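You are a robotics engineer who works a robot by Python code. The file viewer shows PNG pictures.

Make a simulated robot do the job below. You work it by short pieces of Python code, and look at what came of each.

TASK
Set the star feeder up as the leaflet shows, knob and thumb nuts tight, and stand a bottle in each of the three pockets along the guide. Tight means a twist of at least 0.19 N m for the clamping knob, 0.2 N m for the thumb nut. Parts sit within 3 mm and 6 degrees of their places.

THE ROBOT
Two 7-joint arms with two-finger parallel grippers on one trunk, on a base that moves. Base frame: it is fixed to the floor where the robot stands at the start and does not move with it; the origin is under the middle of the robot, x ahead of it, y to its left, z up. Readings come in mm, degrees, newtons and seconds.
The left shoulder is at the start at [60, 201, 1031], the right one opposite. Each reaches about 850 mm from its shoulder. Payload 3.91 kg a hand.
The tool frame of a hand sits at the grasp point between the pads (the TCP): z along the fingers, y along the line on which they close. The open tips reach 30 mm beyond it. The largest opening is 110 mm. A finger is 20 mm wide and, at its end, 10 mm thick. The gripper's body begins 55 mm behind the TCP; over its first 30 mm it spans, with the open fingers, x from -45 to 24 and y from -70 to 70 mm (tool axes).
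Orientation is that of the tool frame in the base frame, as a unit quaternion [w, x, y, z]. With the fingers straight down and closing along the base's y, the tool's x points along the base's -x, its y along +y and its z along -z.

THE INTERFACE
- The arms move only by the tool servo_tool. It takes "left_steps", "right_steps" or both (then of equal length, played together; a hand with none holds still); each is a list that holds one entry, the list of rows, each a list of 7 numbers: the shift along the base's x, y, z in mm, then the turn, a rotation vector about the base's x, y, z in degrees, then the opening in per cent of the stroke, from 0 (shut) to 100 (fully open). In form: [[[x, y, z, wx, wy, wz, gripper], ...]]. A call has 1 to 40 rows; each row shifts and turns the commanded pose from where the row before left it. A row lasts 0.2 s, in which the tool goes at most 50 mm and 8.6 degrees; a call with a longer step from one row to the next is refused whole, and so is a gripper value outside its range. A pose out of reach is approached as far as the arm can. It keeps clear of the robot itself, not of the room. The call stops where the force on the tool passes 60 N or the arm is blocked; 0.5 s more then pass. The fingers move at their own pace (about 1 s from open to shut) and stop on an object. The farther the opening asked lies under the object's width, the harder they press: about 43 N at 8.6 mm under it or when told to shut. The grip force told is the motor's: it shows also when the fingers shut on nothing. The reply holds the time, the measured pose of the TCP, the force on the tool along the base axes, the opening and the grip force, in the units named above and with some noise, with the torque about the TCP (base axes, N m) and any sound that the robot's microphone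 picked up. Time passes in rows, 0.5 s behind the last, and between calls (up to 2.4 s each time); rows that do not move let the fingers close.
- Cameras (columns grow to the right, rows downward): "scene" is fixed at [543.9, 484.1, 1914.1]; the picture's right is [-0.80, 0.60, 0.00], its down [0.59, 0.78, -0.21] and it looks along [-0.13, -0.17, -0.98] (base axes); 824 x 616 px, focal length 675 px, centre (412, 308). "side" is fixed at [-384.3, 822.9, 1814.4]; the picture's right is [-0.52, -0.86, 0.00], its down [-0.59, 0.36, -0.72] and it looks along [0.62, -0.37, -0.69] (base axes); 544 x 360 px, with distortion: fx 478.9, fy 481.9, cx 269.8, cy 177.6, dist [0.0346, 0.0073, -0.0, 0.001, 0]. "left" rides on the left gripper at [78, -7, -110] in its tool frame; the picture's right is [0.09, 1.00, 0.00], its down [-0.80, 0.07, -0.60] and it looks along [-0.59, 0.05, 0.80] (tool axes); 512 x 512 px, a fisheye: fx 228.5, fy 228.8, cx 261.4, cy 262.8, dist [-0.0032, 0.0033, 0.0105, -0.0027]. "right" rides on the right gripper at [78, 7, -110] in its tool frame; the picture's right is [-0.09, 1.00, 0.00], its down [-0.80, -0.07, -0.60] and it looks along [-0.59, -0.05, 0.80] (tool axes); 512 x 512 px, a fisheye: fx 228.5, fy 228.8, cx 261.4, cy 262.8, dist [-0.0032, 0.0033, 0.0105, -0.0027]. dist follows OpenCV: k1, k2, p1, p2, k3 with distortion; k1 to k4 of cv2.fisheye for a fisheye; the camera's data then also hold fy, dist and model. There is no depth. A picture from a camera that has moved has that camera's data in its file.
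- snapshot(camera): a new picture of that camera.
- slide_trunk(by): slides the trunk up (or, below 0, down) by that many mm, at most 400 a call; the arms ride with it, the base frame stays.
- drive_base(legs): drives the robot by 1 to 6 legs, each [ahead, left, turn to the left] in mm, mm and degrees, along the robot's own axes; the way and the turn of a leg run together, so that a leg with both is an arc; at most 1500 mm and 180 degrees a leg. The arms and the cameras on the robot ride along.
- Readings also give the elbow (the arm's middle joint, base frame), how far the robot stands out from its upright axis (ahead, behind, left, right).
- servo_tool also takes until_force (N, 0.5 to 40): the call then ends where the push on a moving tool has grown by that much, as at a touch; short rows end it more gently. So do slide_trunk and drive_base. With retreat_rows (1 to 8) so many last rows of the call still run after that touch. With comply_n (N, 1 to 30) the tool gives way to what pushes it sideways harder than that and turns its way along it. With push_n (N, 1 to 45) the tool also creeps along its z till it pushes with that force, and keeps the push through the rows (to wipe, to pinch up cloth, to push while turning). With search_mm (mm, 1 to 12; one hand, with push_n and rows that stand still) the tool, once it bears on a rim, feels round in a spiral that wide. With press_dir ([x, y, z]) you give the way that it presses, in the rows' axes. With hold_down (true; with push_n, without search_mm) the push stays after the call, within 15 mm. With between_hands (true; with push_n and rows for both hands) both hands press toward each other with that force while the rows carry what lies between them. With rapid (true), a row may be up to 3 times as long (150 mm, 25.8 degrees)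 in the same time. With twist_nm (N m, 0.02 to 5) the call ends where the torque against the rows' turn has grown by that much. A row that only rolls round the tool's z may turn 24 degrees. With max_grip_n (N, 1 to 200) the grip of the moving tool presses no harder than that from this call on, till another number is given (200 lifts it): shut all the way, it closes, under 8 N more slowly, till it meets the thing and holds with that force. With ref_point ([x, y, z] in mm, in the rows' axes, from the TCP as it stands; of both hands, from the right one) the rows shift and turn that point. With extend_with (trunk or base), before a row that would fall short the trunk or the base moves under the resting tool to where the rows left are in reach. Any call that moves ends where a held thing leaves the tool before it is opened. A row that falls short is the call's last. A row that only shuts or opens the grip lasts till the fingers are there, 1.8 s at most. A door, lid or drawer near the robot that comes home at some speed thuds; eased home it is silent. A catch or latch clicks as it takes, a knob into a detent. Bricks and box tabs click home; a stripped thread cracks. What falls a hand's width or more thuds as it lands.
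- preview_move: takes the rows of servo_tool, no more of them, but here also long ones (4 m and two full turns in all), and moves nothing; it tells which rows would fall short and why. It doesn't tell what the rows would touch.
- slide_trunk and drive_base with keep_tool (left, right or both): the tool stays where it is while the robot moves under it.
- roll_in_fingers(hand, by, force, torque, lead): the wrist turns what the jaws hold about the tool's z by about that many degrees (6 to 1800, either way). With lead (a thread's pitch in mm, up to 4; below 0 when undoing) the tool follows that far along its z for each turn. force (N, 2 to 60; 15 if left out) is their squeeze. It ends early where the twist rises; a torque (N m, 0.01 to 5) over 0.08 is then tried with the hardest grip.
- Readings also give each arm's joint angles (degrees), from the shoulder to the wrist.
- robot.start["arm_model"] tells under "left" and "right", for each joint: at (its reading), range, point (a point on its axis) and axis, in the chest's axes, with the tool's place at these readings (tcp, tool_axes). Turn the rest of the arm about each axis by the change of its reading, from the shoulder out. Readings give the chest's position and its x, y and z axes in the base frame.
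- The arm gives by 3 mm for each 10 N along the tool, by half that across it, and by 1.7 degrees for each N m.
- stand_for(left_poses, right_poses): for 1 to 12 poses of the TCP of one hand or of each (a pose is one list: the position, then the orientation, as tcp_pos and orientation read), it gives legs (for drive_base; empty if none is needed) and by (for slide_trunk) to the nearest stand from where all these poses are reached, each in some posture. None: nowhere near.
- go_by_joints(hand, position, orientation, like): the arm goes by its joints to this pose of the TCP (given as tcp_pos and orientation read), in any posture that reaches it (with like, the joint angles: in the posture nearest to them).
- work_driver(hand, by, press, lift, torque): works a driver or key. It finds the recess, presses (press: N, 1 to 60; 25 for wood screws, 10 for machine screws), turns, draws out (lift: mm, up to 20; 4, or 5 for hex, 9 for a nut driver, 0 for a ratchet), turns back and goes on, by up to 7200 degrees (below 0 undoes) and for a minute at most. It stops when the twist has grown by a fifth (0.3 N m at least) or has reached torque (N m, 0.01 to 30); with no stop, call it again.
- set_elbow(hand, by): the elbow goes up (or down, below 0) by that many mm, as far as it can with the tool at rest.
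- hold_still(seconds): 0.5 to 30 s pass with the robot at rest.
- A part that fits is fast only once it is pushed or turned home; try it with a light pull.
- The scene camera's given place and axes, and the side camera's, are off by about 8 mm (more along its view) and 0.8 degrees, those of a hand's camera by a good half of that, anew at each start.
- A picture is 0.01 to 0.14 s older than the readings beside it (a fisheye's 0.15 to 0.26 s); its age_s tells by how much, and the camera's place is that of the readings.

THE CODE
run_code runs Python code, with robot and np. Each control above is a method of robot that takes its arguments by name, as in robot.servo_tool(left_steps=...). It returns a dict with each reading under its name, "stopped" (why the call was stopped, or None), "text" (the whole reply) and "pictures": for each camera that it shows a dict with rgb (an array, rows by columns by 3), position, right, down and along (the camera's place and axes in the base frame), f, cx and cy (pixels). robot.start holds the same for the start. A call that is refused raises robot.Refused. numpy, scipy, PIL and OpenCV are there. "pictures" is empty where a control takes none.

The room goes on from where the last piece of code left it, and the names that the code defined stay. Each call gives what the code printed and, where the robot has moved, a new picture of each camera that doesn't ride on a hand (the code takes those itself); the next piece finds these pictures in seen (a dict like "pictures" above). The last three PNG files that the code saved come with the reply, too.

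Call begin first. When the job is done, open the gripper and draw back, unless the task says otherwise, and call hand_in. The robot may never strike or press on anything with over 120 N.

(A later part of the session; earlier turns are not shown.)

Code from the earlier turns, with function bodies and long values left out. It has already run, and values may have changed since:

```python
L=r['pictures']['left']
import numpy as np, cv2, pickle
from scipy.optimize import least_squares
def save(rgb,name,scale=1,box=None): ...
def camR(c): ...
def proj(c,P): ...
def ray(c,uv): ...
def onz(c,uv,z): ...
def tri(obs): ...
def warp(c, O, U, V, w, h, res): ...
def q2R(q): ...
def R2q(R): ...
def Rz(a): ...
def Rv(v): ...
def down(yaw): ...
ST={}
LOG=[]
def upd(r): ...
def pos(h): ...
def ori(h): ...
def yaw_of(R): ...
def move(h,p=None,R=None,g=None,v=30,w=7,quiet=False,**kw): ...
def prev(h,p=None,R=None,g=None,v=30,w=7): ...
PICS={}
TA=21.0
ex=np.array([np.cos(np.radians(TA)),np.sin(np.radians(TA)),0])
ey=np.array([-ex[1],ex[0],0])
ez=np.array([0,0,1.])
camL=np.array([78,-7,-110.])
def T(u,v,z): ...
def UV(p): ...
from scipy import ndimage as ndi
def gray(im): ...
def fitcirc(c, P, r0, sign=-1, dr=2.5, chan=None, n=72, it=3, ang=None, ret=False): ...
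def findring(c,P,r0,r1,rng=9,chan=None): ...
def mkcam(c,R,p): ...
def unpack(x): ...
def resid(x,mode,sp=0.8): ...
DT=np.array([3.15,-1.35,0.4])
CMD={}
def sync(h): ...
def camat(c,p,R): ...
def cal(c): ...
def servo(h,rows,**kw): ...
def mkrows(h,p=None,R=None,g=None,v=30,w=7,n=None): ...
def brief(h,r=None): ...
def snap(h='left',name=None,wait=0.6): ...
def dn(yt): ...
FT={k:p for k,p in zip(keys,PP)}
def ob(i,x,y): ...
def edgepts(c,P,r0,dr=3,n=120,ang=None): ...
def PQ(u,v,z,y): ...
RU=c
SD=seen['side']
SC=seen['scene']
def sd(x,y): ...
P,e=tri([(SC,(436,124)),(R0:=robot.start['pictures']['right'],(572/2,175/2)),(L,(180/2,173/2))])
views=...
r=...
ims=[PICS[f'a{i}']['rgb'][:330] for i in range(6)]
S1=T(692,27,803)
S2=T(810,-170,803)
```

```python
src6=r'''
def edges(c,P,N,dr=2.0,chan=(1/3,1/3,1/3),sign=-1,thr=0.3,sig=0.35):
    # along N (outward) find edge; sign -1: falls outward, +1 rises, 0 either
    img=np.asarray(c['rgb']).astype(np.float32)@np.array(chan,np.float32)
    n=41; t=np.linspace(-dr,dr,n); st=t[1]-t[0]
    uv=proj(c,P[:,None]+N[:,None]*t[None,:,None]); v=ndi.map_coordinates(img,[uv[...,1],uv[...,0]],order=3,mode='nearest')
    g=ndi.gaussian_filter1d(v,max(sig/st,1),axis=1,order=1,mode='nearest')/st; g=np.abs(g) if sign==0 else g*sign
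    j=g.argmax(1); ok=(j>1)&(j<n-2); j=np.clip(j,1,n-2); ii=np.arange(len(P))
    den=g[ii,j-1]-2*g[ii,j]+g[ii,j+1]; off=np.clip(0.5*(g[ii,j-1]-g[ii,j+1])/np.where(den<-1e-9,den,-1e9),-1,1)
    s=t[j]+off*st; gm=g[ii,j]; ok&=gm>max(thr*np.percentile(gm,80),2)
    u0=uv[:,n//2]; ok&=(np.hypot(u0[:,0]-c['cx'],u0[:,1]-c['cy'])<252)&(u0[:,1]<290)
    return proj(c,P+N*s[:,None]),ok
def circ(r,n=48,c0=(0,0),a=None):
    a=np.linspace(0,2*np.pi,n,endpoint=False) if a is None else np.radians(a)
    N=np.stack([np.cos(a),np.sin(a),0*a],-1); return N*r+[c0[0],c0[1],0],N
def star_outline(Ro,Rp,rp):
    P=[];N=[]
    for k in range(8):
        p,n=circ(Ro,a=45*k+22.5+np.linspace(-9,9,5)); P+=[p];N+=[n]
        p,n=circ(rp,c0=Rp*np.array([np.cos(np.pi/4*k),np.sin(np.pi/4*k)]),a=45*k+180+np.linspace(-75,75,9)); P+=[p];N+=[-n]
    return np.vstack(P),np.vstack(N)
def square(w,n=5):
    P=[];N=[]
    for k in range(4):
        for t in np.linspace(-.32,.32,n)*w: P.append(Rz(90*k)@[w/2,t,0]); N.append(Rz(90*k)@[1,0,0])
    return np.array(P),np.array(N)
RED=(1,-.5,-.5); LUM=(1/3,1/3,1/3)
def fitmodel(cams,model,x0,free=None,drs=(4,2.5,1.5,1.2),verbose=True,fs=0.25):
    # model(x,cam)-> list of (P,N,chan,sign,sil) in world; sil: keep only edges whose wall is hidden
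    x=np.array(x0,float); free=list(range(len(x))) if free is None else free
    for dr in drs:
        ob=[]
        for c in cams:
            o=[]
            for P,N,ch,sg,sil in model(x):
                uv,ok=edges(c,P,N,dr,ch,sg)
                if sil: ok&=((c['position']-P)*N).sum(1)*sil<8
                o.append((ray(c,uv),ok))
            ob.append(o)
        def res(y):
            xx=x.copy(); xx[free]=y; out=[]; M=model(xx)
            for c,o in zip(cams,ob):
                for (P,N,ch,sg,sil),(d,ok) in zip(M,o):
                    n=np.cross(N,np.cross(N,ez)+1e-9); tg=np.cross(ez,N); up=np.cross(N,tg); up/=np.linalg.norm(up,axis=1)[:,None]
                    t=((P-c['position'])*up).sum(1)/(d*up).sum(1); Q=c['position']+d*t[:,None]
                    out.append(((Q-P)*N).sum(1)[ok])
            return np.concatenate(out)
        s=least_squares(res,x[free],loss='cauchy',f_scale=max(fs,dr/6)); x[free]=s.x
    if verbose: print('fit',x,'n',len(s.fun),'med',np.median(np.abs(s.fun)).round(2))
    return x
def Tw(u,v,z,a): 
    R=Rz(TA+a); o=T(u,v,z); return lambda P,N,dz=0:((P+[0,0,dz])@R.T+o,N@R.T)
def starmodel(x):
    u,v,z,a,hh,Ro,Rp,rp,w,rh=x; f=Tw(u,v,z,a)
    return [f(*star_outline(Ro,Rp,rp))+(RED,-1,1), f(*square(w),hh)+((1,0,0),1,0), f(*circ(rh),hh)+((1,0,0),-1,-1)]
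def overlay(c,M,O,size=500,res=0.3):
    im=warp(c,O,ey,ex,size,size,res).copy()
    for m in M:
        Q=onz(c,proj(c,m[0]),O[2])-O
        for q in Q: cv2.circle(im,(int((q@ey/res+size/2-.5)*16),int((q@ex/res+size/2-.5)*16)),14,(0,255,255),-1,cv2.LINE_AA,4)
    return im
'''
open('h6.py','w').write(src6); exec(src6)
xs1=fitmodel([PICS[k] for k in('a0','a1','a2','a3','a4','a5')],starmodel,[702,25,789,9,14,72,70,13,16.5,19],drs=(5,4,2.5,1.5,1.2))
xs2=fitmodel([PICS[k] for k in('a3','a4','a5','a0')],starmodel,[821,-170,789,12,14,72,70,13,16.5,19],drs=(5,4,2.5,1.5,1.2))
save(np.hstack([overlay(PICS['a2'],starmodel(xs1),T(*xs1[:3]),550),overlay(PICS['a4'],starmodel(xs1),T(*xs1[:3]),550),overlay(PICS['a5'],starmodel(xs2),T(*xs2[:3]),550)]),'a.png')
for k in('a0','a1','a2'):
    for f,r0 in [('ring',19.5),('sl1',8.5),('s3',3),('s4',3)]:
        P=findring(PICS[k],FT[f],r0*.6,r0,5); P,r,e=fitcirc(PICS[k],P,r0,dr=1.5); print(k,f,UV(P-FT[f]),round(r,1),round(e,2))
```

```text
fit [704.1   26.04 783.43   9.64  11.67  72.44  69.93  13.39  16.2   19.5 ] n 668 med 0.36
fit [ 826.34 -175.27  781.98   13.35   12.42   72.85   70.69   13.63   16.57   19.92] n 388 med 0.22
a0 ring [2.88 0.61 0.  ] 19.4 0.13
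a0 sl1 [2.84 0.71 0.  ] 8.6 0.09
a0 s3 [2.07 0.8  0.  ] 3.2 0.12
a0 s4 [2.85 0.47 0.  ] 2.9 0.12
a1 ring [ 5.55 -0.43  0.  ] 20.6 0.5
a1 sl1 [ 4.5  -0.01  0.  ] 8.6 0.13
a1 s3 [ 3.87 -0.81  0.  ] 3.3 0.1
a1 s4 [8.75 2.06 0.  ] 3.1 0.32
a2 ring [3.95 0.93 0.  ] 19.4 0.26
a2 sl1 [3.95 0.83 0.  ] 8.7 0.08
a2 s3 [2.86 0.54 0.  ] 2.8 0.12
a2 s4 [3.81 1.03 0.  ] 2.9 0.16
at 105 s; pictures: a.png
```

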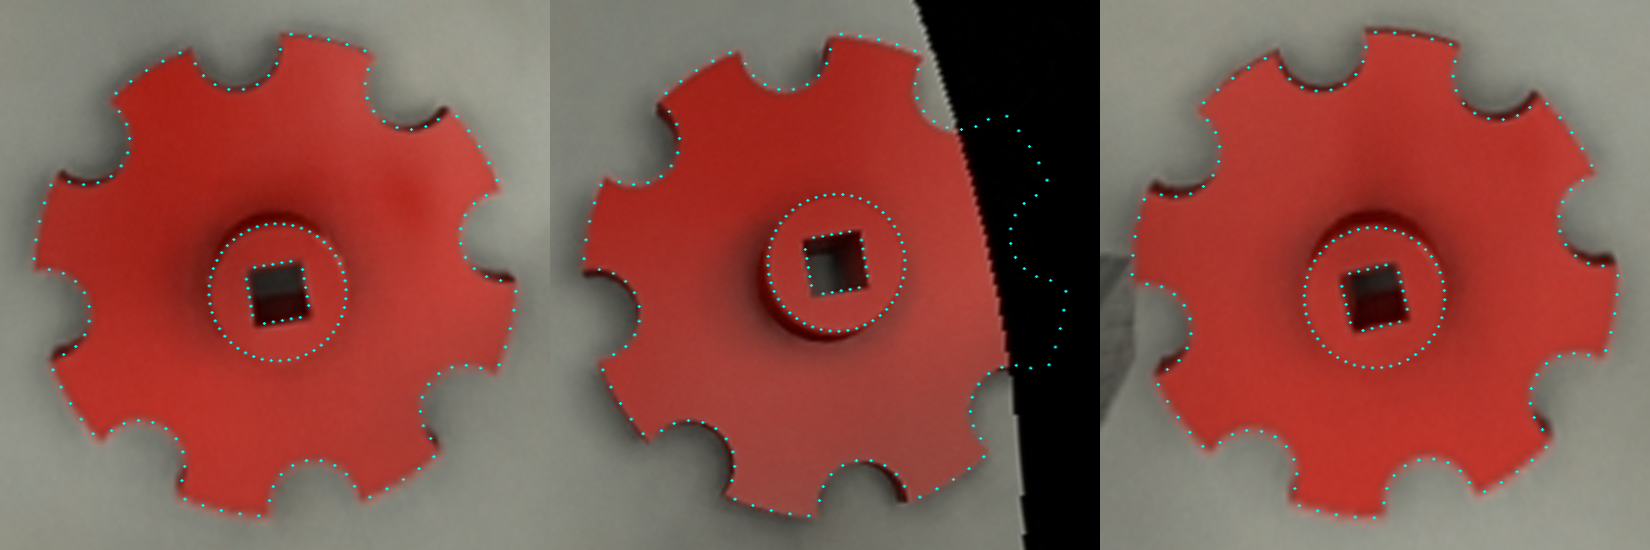

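```python
move('left',T(760,-120,930),dn(0),quiet=True)
move('left',T(620,-80,900),dn(0),g=0,quiet=True)
move('left',T(620,-80,830),dn(0),g=0)
c=snap('left','closed',wait=1.0); brief('left')
r=move('left',T(620,-80,795),v=1.5,until_force=3); 
c2=snap('left','touch',wait=0.8); brief('left'); print(UV(c2['hp']))
move('left',T(620,-80,830))
ims=[]
for cc in (c,c2):
    O=cc['hp']+cc['hR']@[0,0,30]
    im=warp(cc,O,cc['hR'][:,1],-cc['hR'][:,0],600,600,0.1).copy()
    for d in (-100,0,100): cv2.line(im,(300+d,0),(300+d,600),(255,0,0),1); cv2.line(im,(0,300+d),(600,300+d),(255,0,0),1)
    ims.append(im)
save(np.hstack(ims),'a.png'); save(c2['rgb'],'b.png',2)
```

```text
l t=108.4 uvz=[619.25 -79.18 829.6 ] cmd=[620. -80. 830.] yawT=-0.0 tilt=[-0.25, -0.07] F=[-0.3  -1.06 -0.7 ] T=[ 0.01 -0.03  0.01] gap=0.0 gf=33.2
l t=109.4 uvz=[619.35 -79.22 829.9 ] cmd=[620. -80. 830.] yawT=-0.0 tilt=[-0.13, -0.09] F=[0.31 0.52 0.3 ] T=[ 0.02 -0.02  0.03] gap=0.0 gf=33.4
l t=113.1 uvz=[619.36 -81.15 811.1 ] cmd=[619.36 -81.15 811.1 ] yawT=-0.0 tilt=[-0.13, -0.09] F=[ 0.33  0.3  -0.4 ] T=[-0.01 -0.01  0.02] gap=0.0 gf=33.2 STOPPED: stopped in row 16 (left hand): the force on the tool changed by as much as was asked; the commanded pose now lies on the row's line, as far along as the tool got | stopped in row 16 (left hand): the force on the tool changed by as much as was asked; the commanded pose now lies on the row's line, as far along as the tool got
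l t=113.9 uvz=[619.3  -81.02 811.4 ] cmd=[619.36 -81.15 811.1 ] yawT=-0.0 tilt=[-0.13, -0.09] F=[-0.37  0.14 -0.6 ] T=[ 0.04  0.01 -0.01] gap=0.0 gf=32.9
[618.24 -80.18 810.6 ]
l t=114.6 uvz=[621.09 -80.53 829.3 ] cmd=[620. -80. 830.] yawT=-0.0 tilt=[-0.13, -0.09] F=[ 0.51  0.77 -0.1 ] T=[-0.01  0.01  0.  ] gap=0.0 gf=33.5
at 115 s; pictures: scene, side, a.png, b.png
```

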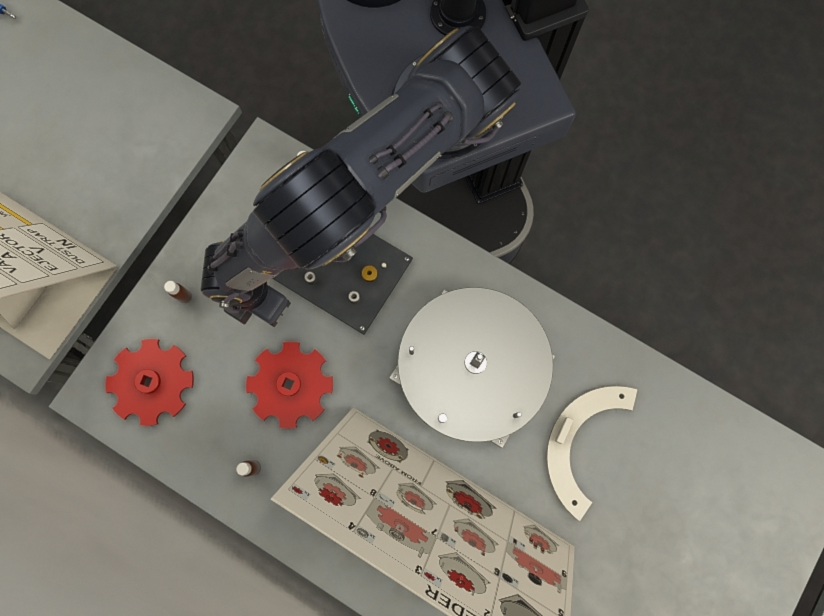

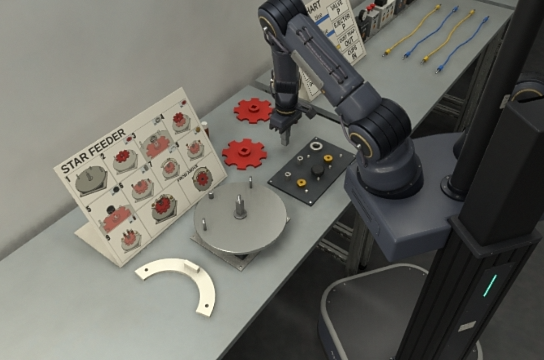

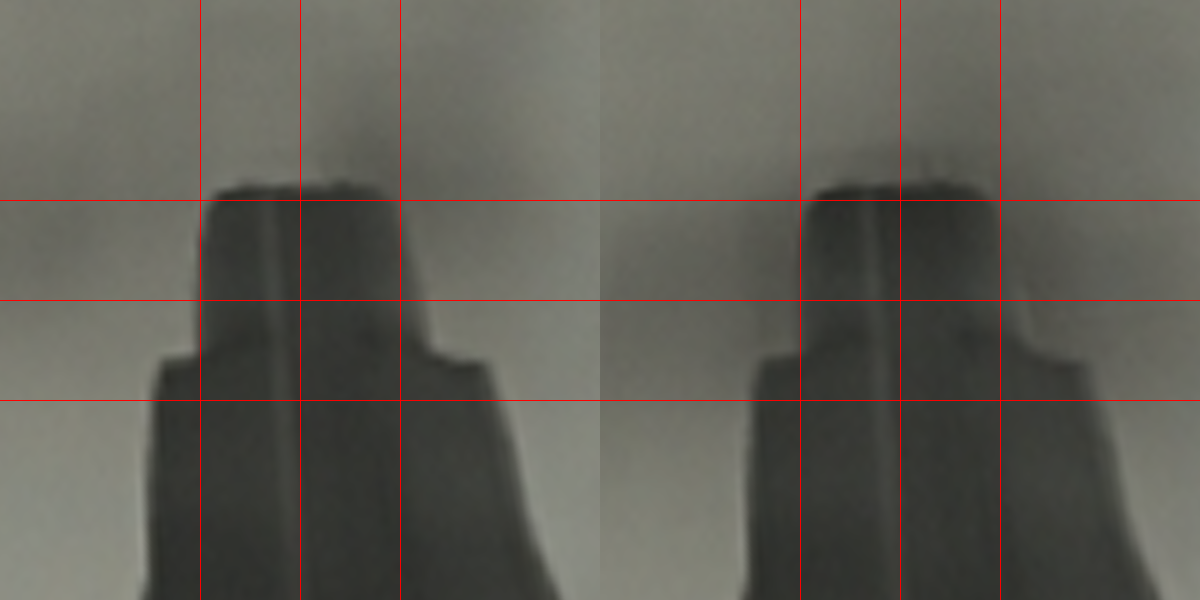

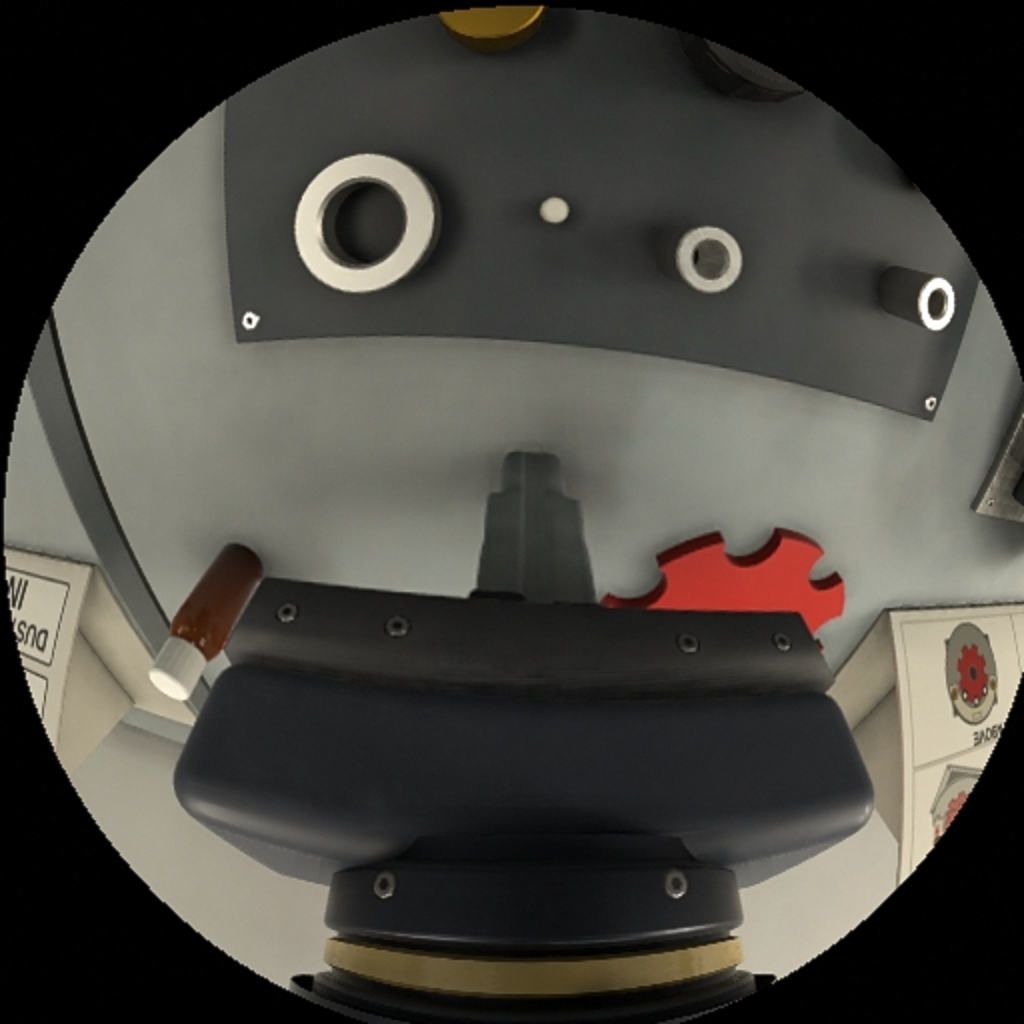

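```python
DT[2]=-2.2; CAMP=camL+DT
for k in PICS: PICS[k]=cal(PICS[k])
move('left',T(620,-60,990),g=100,quiet=True)
for n,p,y in [('g0',T(517,270,990),-45),('g1',T(517,190,925),-90),('g2',T(517,235,960),-90),('g3',T(597,270,930),0),('g4',T(530,270,960),0)]:
    if n in('g1','g3'): move('left',p*[1,1,0]+[0,0,965],dn(y),w=8,quiet=True)
    if n in('g2','g4'): move('left',CMD['left'][0]*[1,1,0]+[0,0,965],quiet=True)
    r=move('left',p,dn(y),w=8,quiet=True)
    if r['stopped']: break
    c=snap('left',n,wait=0.8); print(UV(c['hp']-p),ST['left_joint angles'])
SA=67.45; SR=103.17
def feedermodel(x):
    u,v,z,a,Rd=x[:5]; f=Tw(u,v,z,a)
    return [f(*circ(Rd,120))+(LUM,0,0)]
for k in ['g0','g1','g2','g3','g4']:
    x=fitmodel([PICS[k]],feedermodel,[517,270,840.2,0.6,122.9],free=[0,1,2],drs=(5,3,2))
save(np.vstack([np.hstack([warp(PICS[k],T(517,270,z),ey,ex,400,400,0.1) for k in ['g0','g1','g2','g3','g4']]) for z in (890,913.6)]),'a.png')
```

```text
[-1.44 -0.15 -1.2 ] [70.2, 4.1, 0.1, 118.3, -10.7, 39.3, -73.2]
[-1.04 -0.17 -0.68] [61.5, 13.0, 3.8, 128.1, -28.3, 24.2, -88.7]
[-1.99  0.72 -0.63] [68.8, 7.3, 3.6, 123.4, -16.4, 32.0, -107.9]
[0.05 4.39 0.14] [58.6, 20.9, -6.9, 105.3, -10.4, 35.9, -22.5]
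[-0.16  2.06  0.08] [61.6, 9.8, -8.6, 117.1, -9.6, 34.5, -28.1]
fit [514.78 269.67 839.83   0.6  122.9 ] n 77 med 0.19
fit [513.82 269.9  840.43   0.6  122.9 ] n 74 med 0.24
fit [514.35 269.06 840.04   0.6  122.9 ] n 90 med 0.2
fit [515.35 271.15 839.2    0.6  122.9 ] n 67 med 0.17
fit [514.92 270.51 840.07   0.6  122.9 ] n 78 med 0.1
at 134 s; pictures: scene, side, a.png
```

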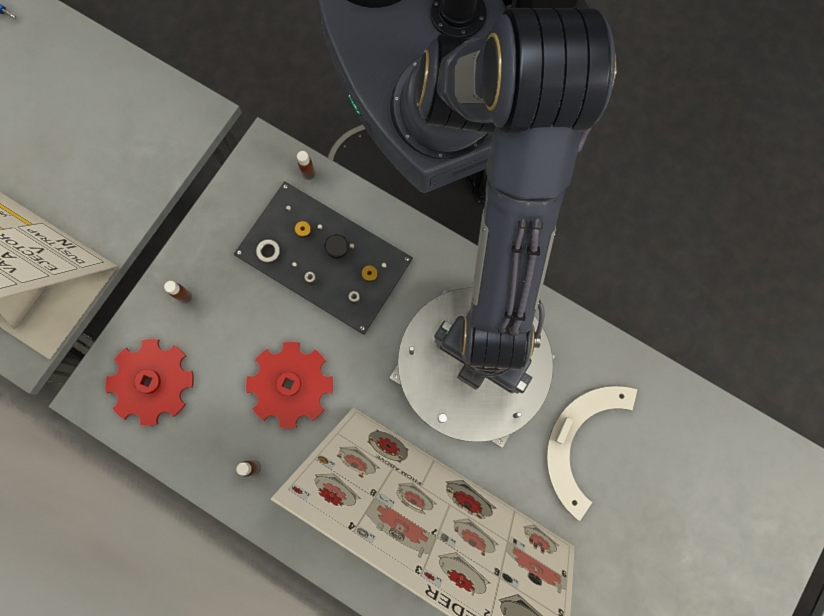

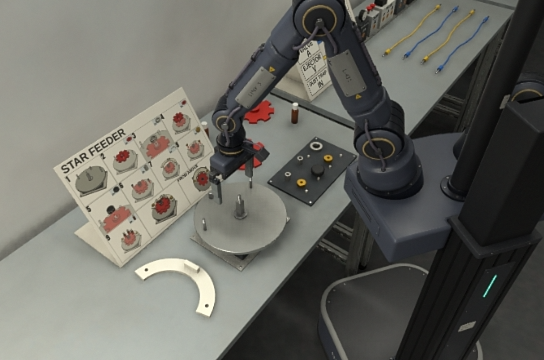

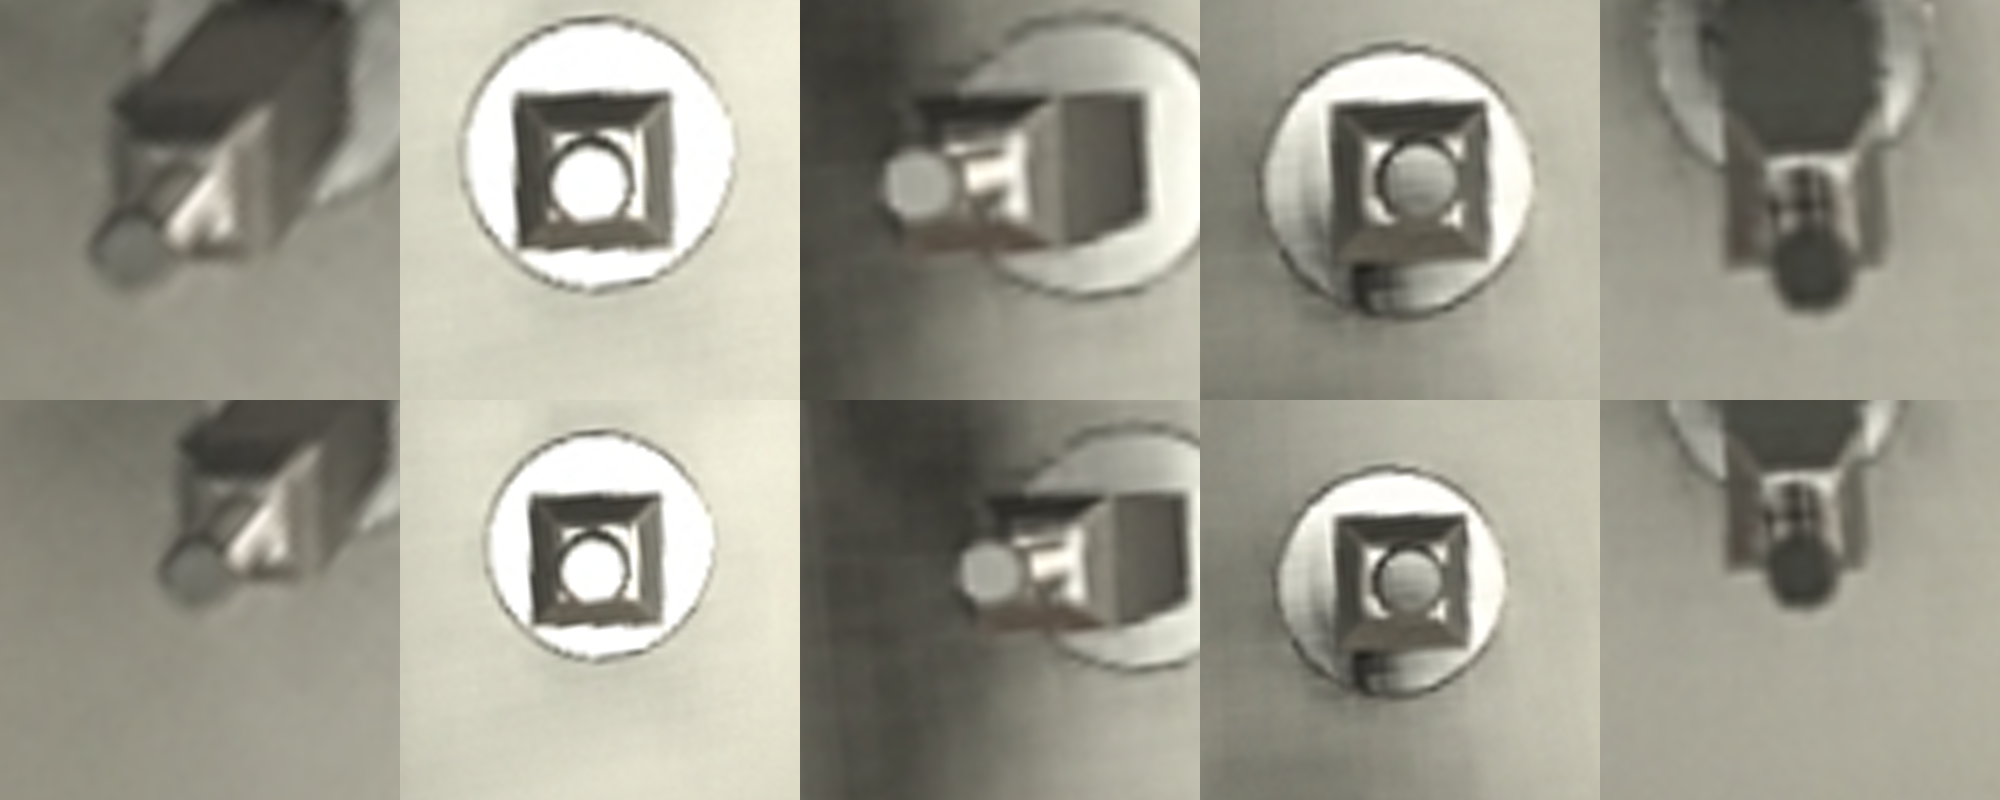

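```python
FDR=np.array([514.6,270.0,840.0,0.6,122.9])
def C(): return UV(CMD['left'][0])
def rel(du=0,dv=0,dz=0,dyaw=0,**kw):
    return move('left',CMD['left'][0]+T(du,dv,dz),Rz(dyaw)@CMD['left'][1],**kw)
def hand(c): 
    R=c['hR']; return UV(c['hp']),round(yaw_of(R)-TA,2),np.degrees(UV(R[:,2])[:2])
def tip(c,d=30): return UV(c['hp']+c['hR']@[0,0,d])
move('left',T(600,120,980),dn(0),quiet=True)
move('left',T(704,26,900),dn(9.6),g=55,quiet=True)
c1=snap('left','s1a')
move('left',T(704,26,850),dn(9.6),quiet=True)
c=snap('left','s1b')
SP=[12,72.6,70.3,13.5,16.5,19.7]
for cc in (c1,c):
    x=fitmodel([cc],starmodel,[704,26,786,9.6]+SP,free=[0,1,2,3,4,8,9]); print(hand(cc),tip(cc))
save(np.hstack([overlay(c,starmodel(x),T(*x[:3]),550),cv2.resize(c['rgb'],(550,550))]),'a.png')
```

```text
fit [704.58  26.24 784.24   9.48  12.21  72.6   70.3   13.5   16.3   20.23] n 121 med 0.08
(array([703.3 ,  26.59, 894.83]), 9.82, array([0.23, 0.17])) [703.42  26.68 864.83]
fit [704.47  26.52 785.17   9.46  12.18  72.6   70.3   13.5   16.52  20.31] n 113 med 0.1
(array([703.39,  26.62, 847.28]), 9.83, array([0.22, 0.17])) [703.5   26.71 817.28]
at 140 s; pictures: scene, side, a.png
```

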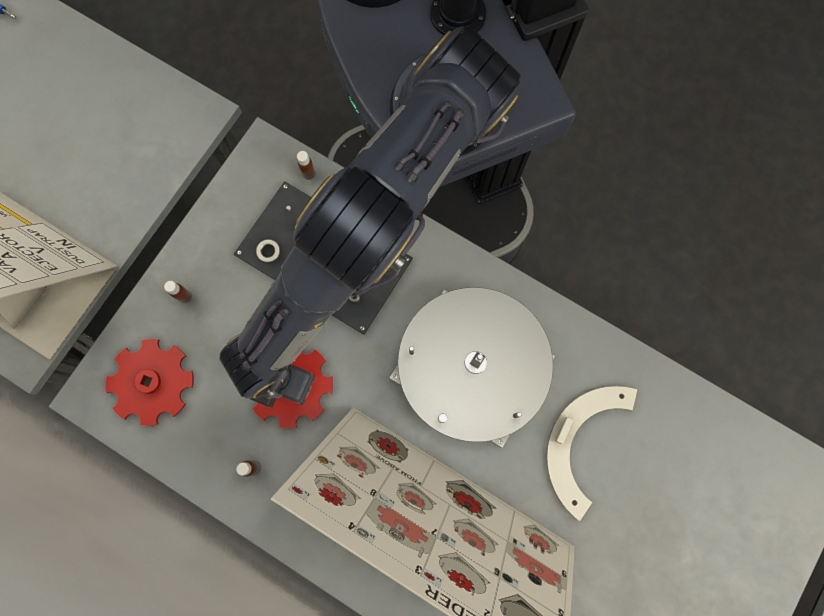

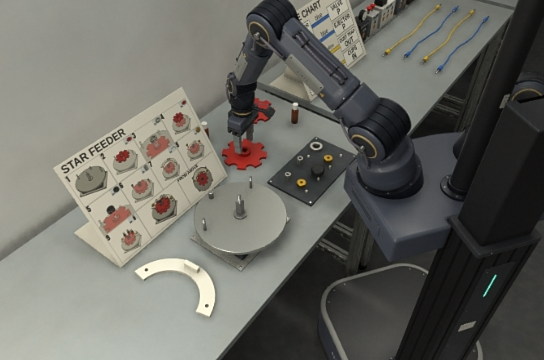

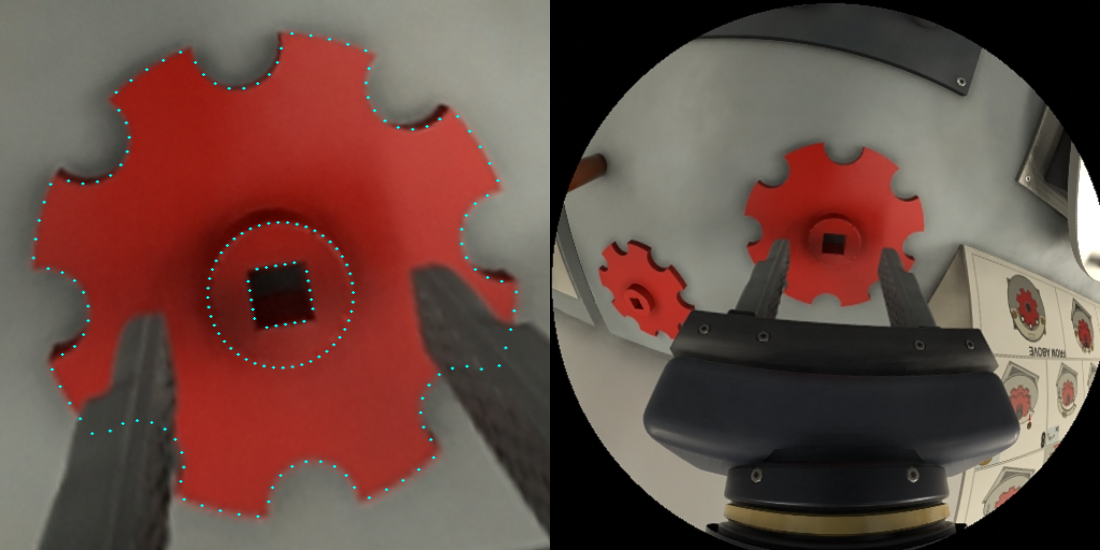

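```python
rel(1.0,-0.2,-20,-0.35,v=10,quiet=True)
c=snap('left'); x=fitmodel([c],starmodel,[704,26,786,9.6]+SP,free=[0,1,2,3]); print(hand(c),tip(c))
d=x[:3]+[0,0,2]-tip(c); print(d)
rel(*d,v=3,until_force=4)
def grip(g,n=None,rows=2,h='left'):
    kw={} if n is None else {'max_grip_n':n}
    r=servo(h,[[0,0,0,0,0,0,g]]*rows,**kw); brief(h,r); return r
grip(0,35,rows=3)
rel(0,0,15,v=4)
rel(0,0,60,v=15)
c=snap('left','s1held'); brief('left')
def inhand(c,P): return c['hR'].T@(T(*P)-c['hp'])
x=fitmodel([c],starmodel,list(tip(c,32))+[9.5]+SP,free=[0,1,2,3,4,8,9]); print(hand(c),inhand(c,x[:3]))
save(np.hstack([overlay(c,starmodel(x),T(*x[:3]),550),cv2.resize(c['rgb'],(550,550))]),'a.png')
```

```text
fit [704.52  26.08 785.4    9.44  12.    72.6   70.3   13.5   16.5   19.7 ] n 104 med 0.12
(array([704.06,  26.39, 828.74]), 9.26, array([0.24, 0.15])) [704.18  26.47 798.74]
[  0.34  -0.38 -11.33]
l t=143.0 uvz=[704.01  26.36 817.2 ] cmd=[705.34  25.42 818.67] yawT=9.3 tilt=[0.24, 0.09] F=[ 0.5  -0.94  2.3 ] T=[-0.06  0.03  0.04] gap=60.2 gf=0.2
l t=145.0 uvz=[703.96  26.8  817.2 ] cmd=[705.34  25.42 818.67] yawT=9.3 tilt=[0.0, 0.0] F=[-0.23  0.52 -0.4 ] T=[0.11 0.03 0.02] gap=39.3 gf=32.5
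l t=146.2 uvz=[705.3   26.39 833.3 ] cmd=[705.34  25.42 833.67] yawT=9.3 tilt=[0.0, 0.0] F=[-0.66  0.79 -2.6 ] T=[-0.01 -0.01  0.01] gap=39.3 gf=33.4
l t=147.4 uvz=[705.83  26.09 893.3 ] cmd=[705.34  25.42 893.67] yawT=9.3 tilt=[0.0, 0.0] F=[ 0.09 -0.04 -2.9 ] T=[ 0.01 -0.04  0.  ] gap=39.3 gf=32.7
l t=148.0 uvz=[705.83  26.09 893.  ] cmd=[705.34  25.42 893.67] yawT=9.3 tilt=[0.0, 0.0] F=[-0.39 -0.17 -1.3 ] T=[ 0.03 -0.01  0.  ] gap=39.3 gf=32.5
fit [705.71  26.27 860.41   9.61  12.77  72.6   70.3   13.5   15.7   20.65] n 90 med 0.08
(array([705.7 ,  25.83, 892.79]), 9.29, array([-0.03,  0.04])) [-0.1   0.41 32.38]
at 148 s; pictures: scene, side, a.png
```

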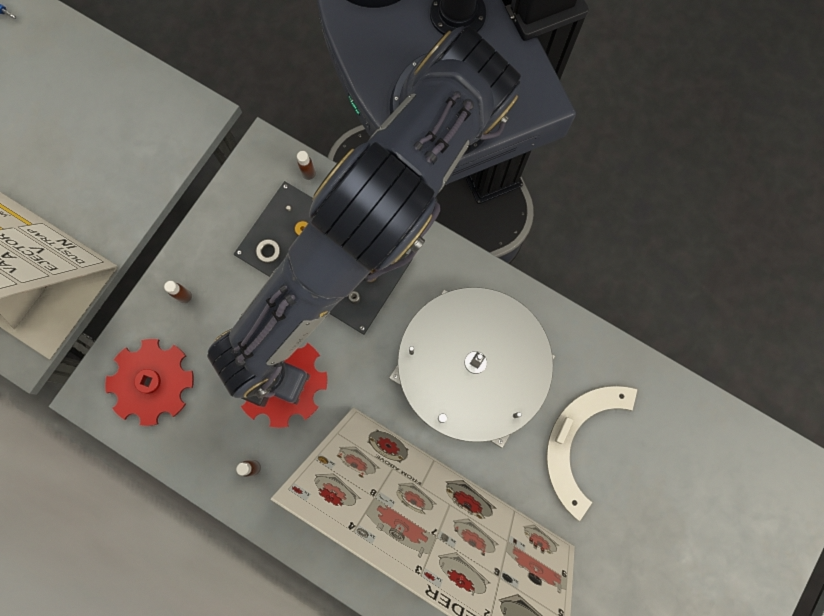

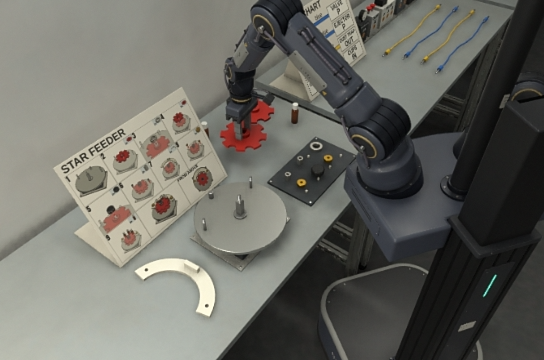

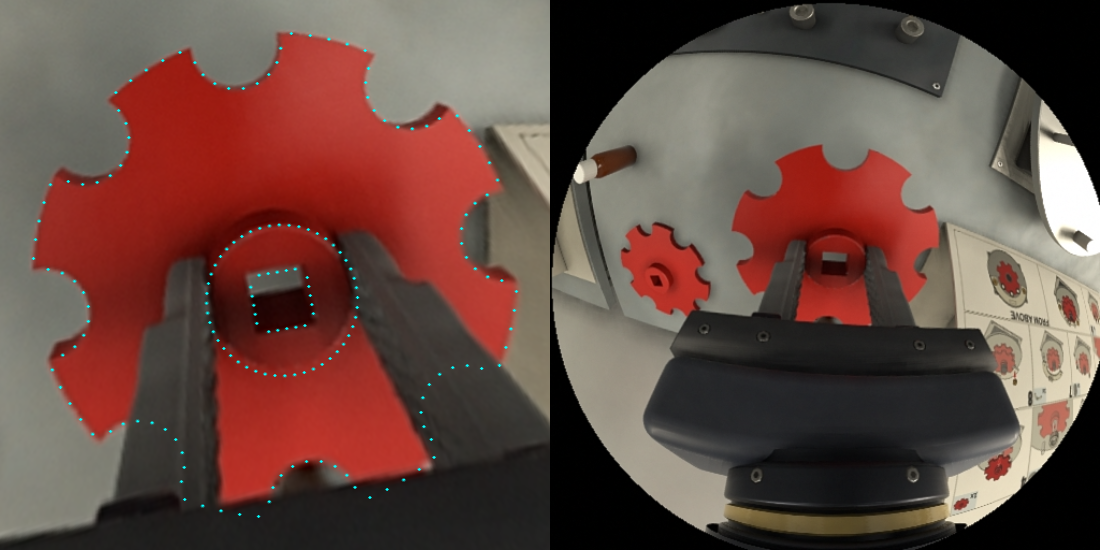

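```python
move('left',T(690,40,985),dn(5),v=25,quiet=True)
move('left',T(514.6,270,985),dn(0.3),v=25,quiet=True)
move('left',T(514.6,270,962),dn(0.3),v=10)
def locfeeder(c,free=[0,1,2],verbose=True):
    return fitmodel([c],feedermodel,FDR,free=free,drs=(4,2.5,1.8),verbose=verbose)
c=snap('left','s1hov',wait=1.0)
xf=locfeeder(c); x=fitmodel([c],starmodel,list(tip(c,32))+[0.6]+SP,free=[0,1,2,3]); print(hand(c),inhand(c,x[:3]),xf[:2]-x[:2])
save(np.hstack([overlay(c,feedermodel(xf),T(*xf[:3]),700,0.4),cv2.resize(c['rgb'],(700,700))]),'a.png')
```

```text
l t=150.2 uvz=[661.95  74.74 985.7 ] cmd=[661.95  74.74 985.7 ] yawT=4.4 tilt=[0.03, 0.23] F=[-0.38 -0.71 -0.6 ] T=[ 0.02 -0.01 -0.01] gap=15.3 gf=0.2 STOPPED: stopped in row 4 (left hand): the held thing left the tool; the commanded pose is now the measured one | heard: thud | stopped in row 4 (left hand): the held thing left the tool; the commanded pose is now the measured one
l t=156.5 uvz=[515.53 270.63 962.8 ] cmd=[514.6 270.  962. ] yawT=0.3 tilt=[0.07, -0.25] F=[ 0.02 -0.22 -0.9 ] T=[ 0.04  0.04 -0.01] gap=0.8 gf=0.2
fit [514.33 269.63 839.73   0.6  122.9 ] n 69 med 0.08
fit [513.2  270.03 937.6    2.18  12.    72.6   70.3   13.5   16.5   19.7 ] n 21 med 0.3
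(array([515.63, 270.48, 962.87]), 0.36, array([ 0.11, -0.17])) [ 2.48 -0.36 25.26] [ 1.13 -0.4 ]
at 157 s; pictures: scene, side, a.png
```

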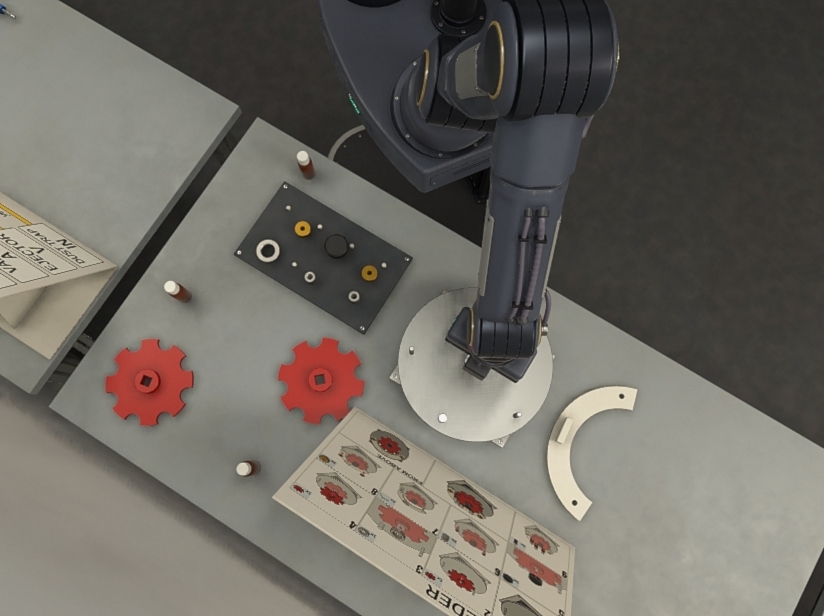

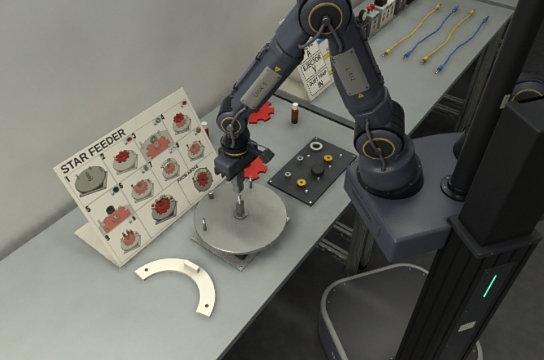

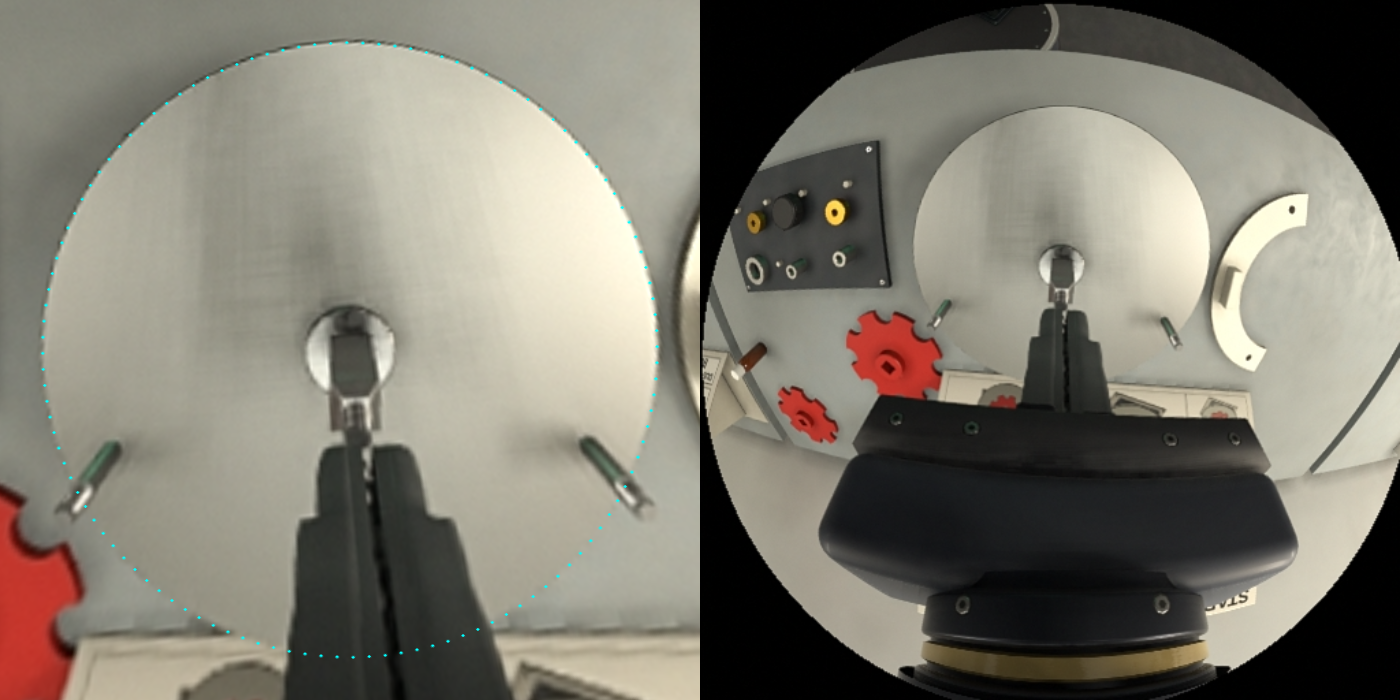

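```python
for t in LOG[-7:-2]:
    print('\n'.join(l for l in t.split('\n') if not l.startswith(('right_','chest ax','stands','robot x','left joints','left_elbow'))),'\n')
save(PICS['s1held']['rgb'],'b.png',6,(190,170,340,310))
class Halt(Exception): pass
def go(*a,**k):
    r=move('left',*a,**k)
    if r['stopped']: raise Halt(r['stopped'])
    return r
go(T(514,270,990),g=55,quiet=True)
go(T(640,70,950),dn(0),quiet=True)
go(T(670,66,890),dn(0))
c=snap('left','s1c'); save(c['rgb'],'a.png',2)
```

```text
time: 143.0
left_tcp_pos: [647.8, 276.9, 817.2]
left_orientation: [0.002, -0.261, 0.965, 0.001]
left_contact_force: [0.8, -0.7, 2.3]
left_ft_torque: [-0.07, 0.01, 0.04]
left_finger_gap: 60.2
left_grip_force: 0.2
left_joint angles: [28.5, 50.1, -4.6, 90.1, -26.5, 31.8, 34.5]
trunk travel left (down, up): [-571.0, 19.0]
chest position: [110.8, -25.2, 1126.5] 

time: 145.0
left_tcp_pos: [647.6, 277.3, 817.2]
left_orientation: [0.0, -0.261, 0.965, 0.0]
left_contact_force: [-0.4, 0.4, -0.4]
left_mean force: [-0.24, -0.4, 2.43]
left_ft_torque: [0.09, 0.07, 0.02]
left_finger_gap: 39.3
left_grip_force: 32.5
left_joint angles: [28.8, 50.1, -4.4, 90.0, -26.4, 32.1, 34.2]
trunk travel left (down, up): [-571.0, 19.0]
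chest position: [110.7, -25.2, 1126.4] 

time: 146.2
left_tcp_pos: [649.0, 277.4, 833.3]
left_orientation: [0.0, -0.261, 0.965, 0.0]
left_contact_force: [-0.9, 0.5, -2.6]
left_ft_torque: [-0.01, -0.01, 0.01]
left_finger_gap: 39.3
left_grip_force: 33.4
left_joint angles: [28.3, 47.9, -4.2, 90.8, -26.0, 33.5, 33.9]
trunk travel left (down, up): [-571.0, 19.0]
chest position: [110.9, -25.1, 1126.4] 

time: 147.4
left_tcp_pos: [649.6, 277.3, 893.3]
left_orientation: [0.0, -0.261, 0.965, 0.0]
left_contact_force: [0.1, 0.0, -2.9]
left_ft_torque: [0.02, -0.03, 0.0]
left_finger_gap: 39.3
left_grip_force: 32.7
left_joint angles: [27.4, 39.9, -2.0, 92.4, -25.4, 40.6, 33.6]
trunk travel left (down, up): [-571.0, 19.0]
chest position: [110.7, -25.1, 1126.4] 

time: 149.2
left_tcp_pos: [629.0, 284.0, 986.8]
left_orientation: [0.001, -0.224, 0.975, 0.001]
left_contact_force: [0.0, 0.7, -1.6]
left_ft_torque: [0.01, -0.01, 0.0]
left_finger_gap: 39.3
left_grip_force: 32.5
left_joint angles: [26.8, 26.3, 0.2, 95.8, -23.4, 50.9, 26.8]
trunk travel left (down, up): [-571.0, 19.0]
chest position: [110.6, -25.1, 1126.4] 

l t=162.3 uvz=[670.92  66.58 891.2 ] cmd=[670.  66. 890.] yawT=0.3 tilt=[-0.02, -0.11] F=[-0.81 -0.44  0.5 ] T=[-0.01 -0.02  0.01] gap=60.7 gf=0.0
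at 163 s; pictures: scene, side, b.png, a.png
```

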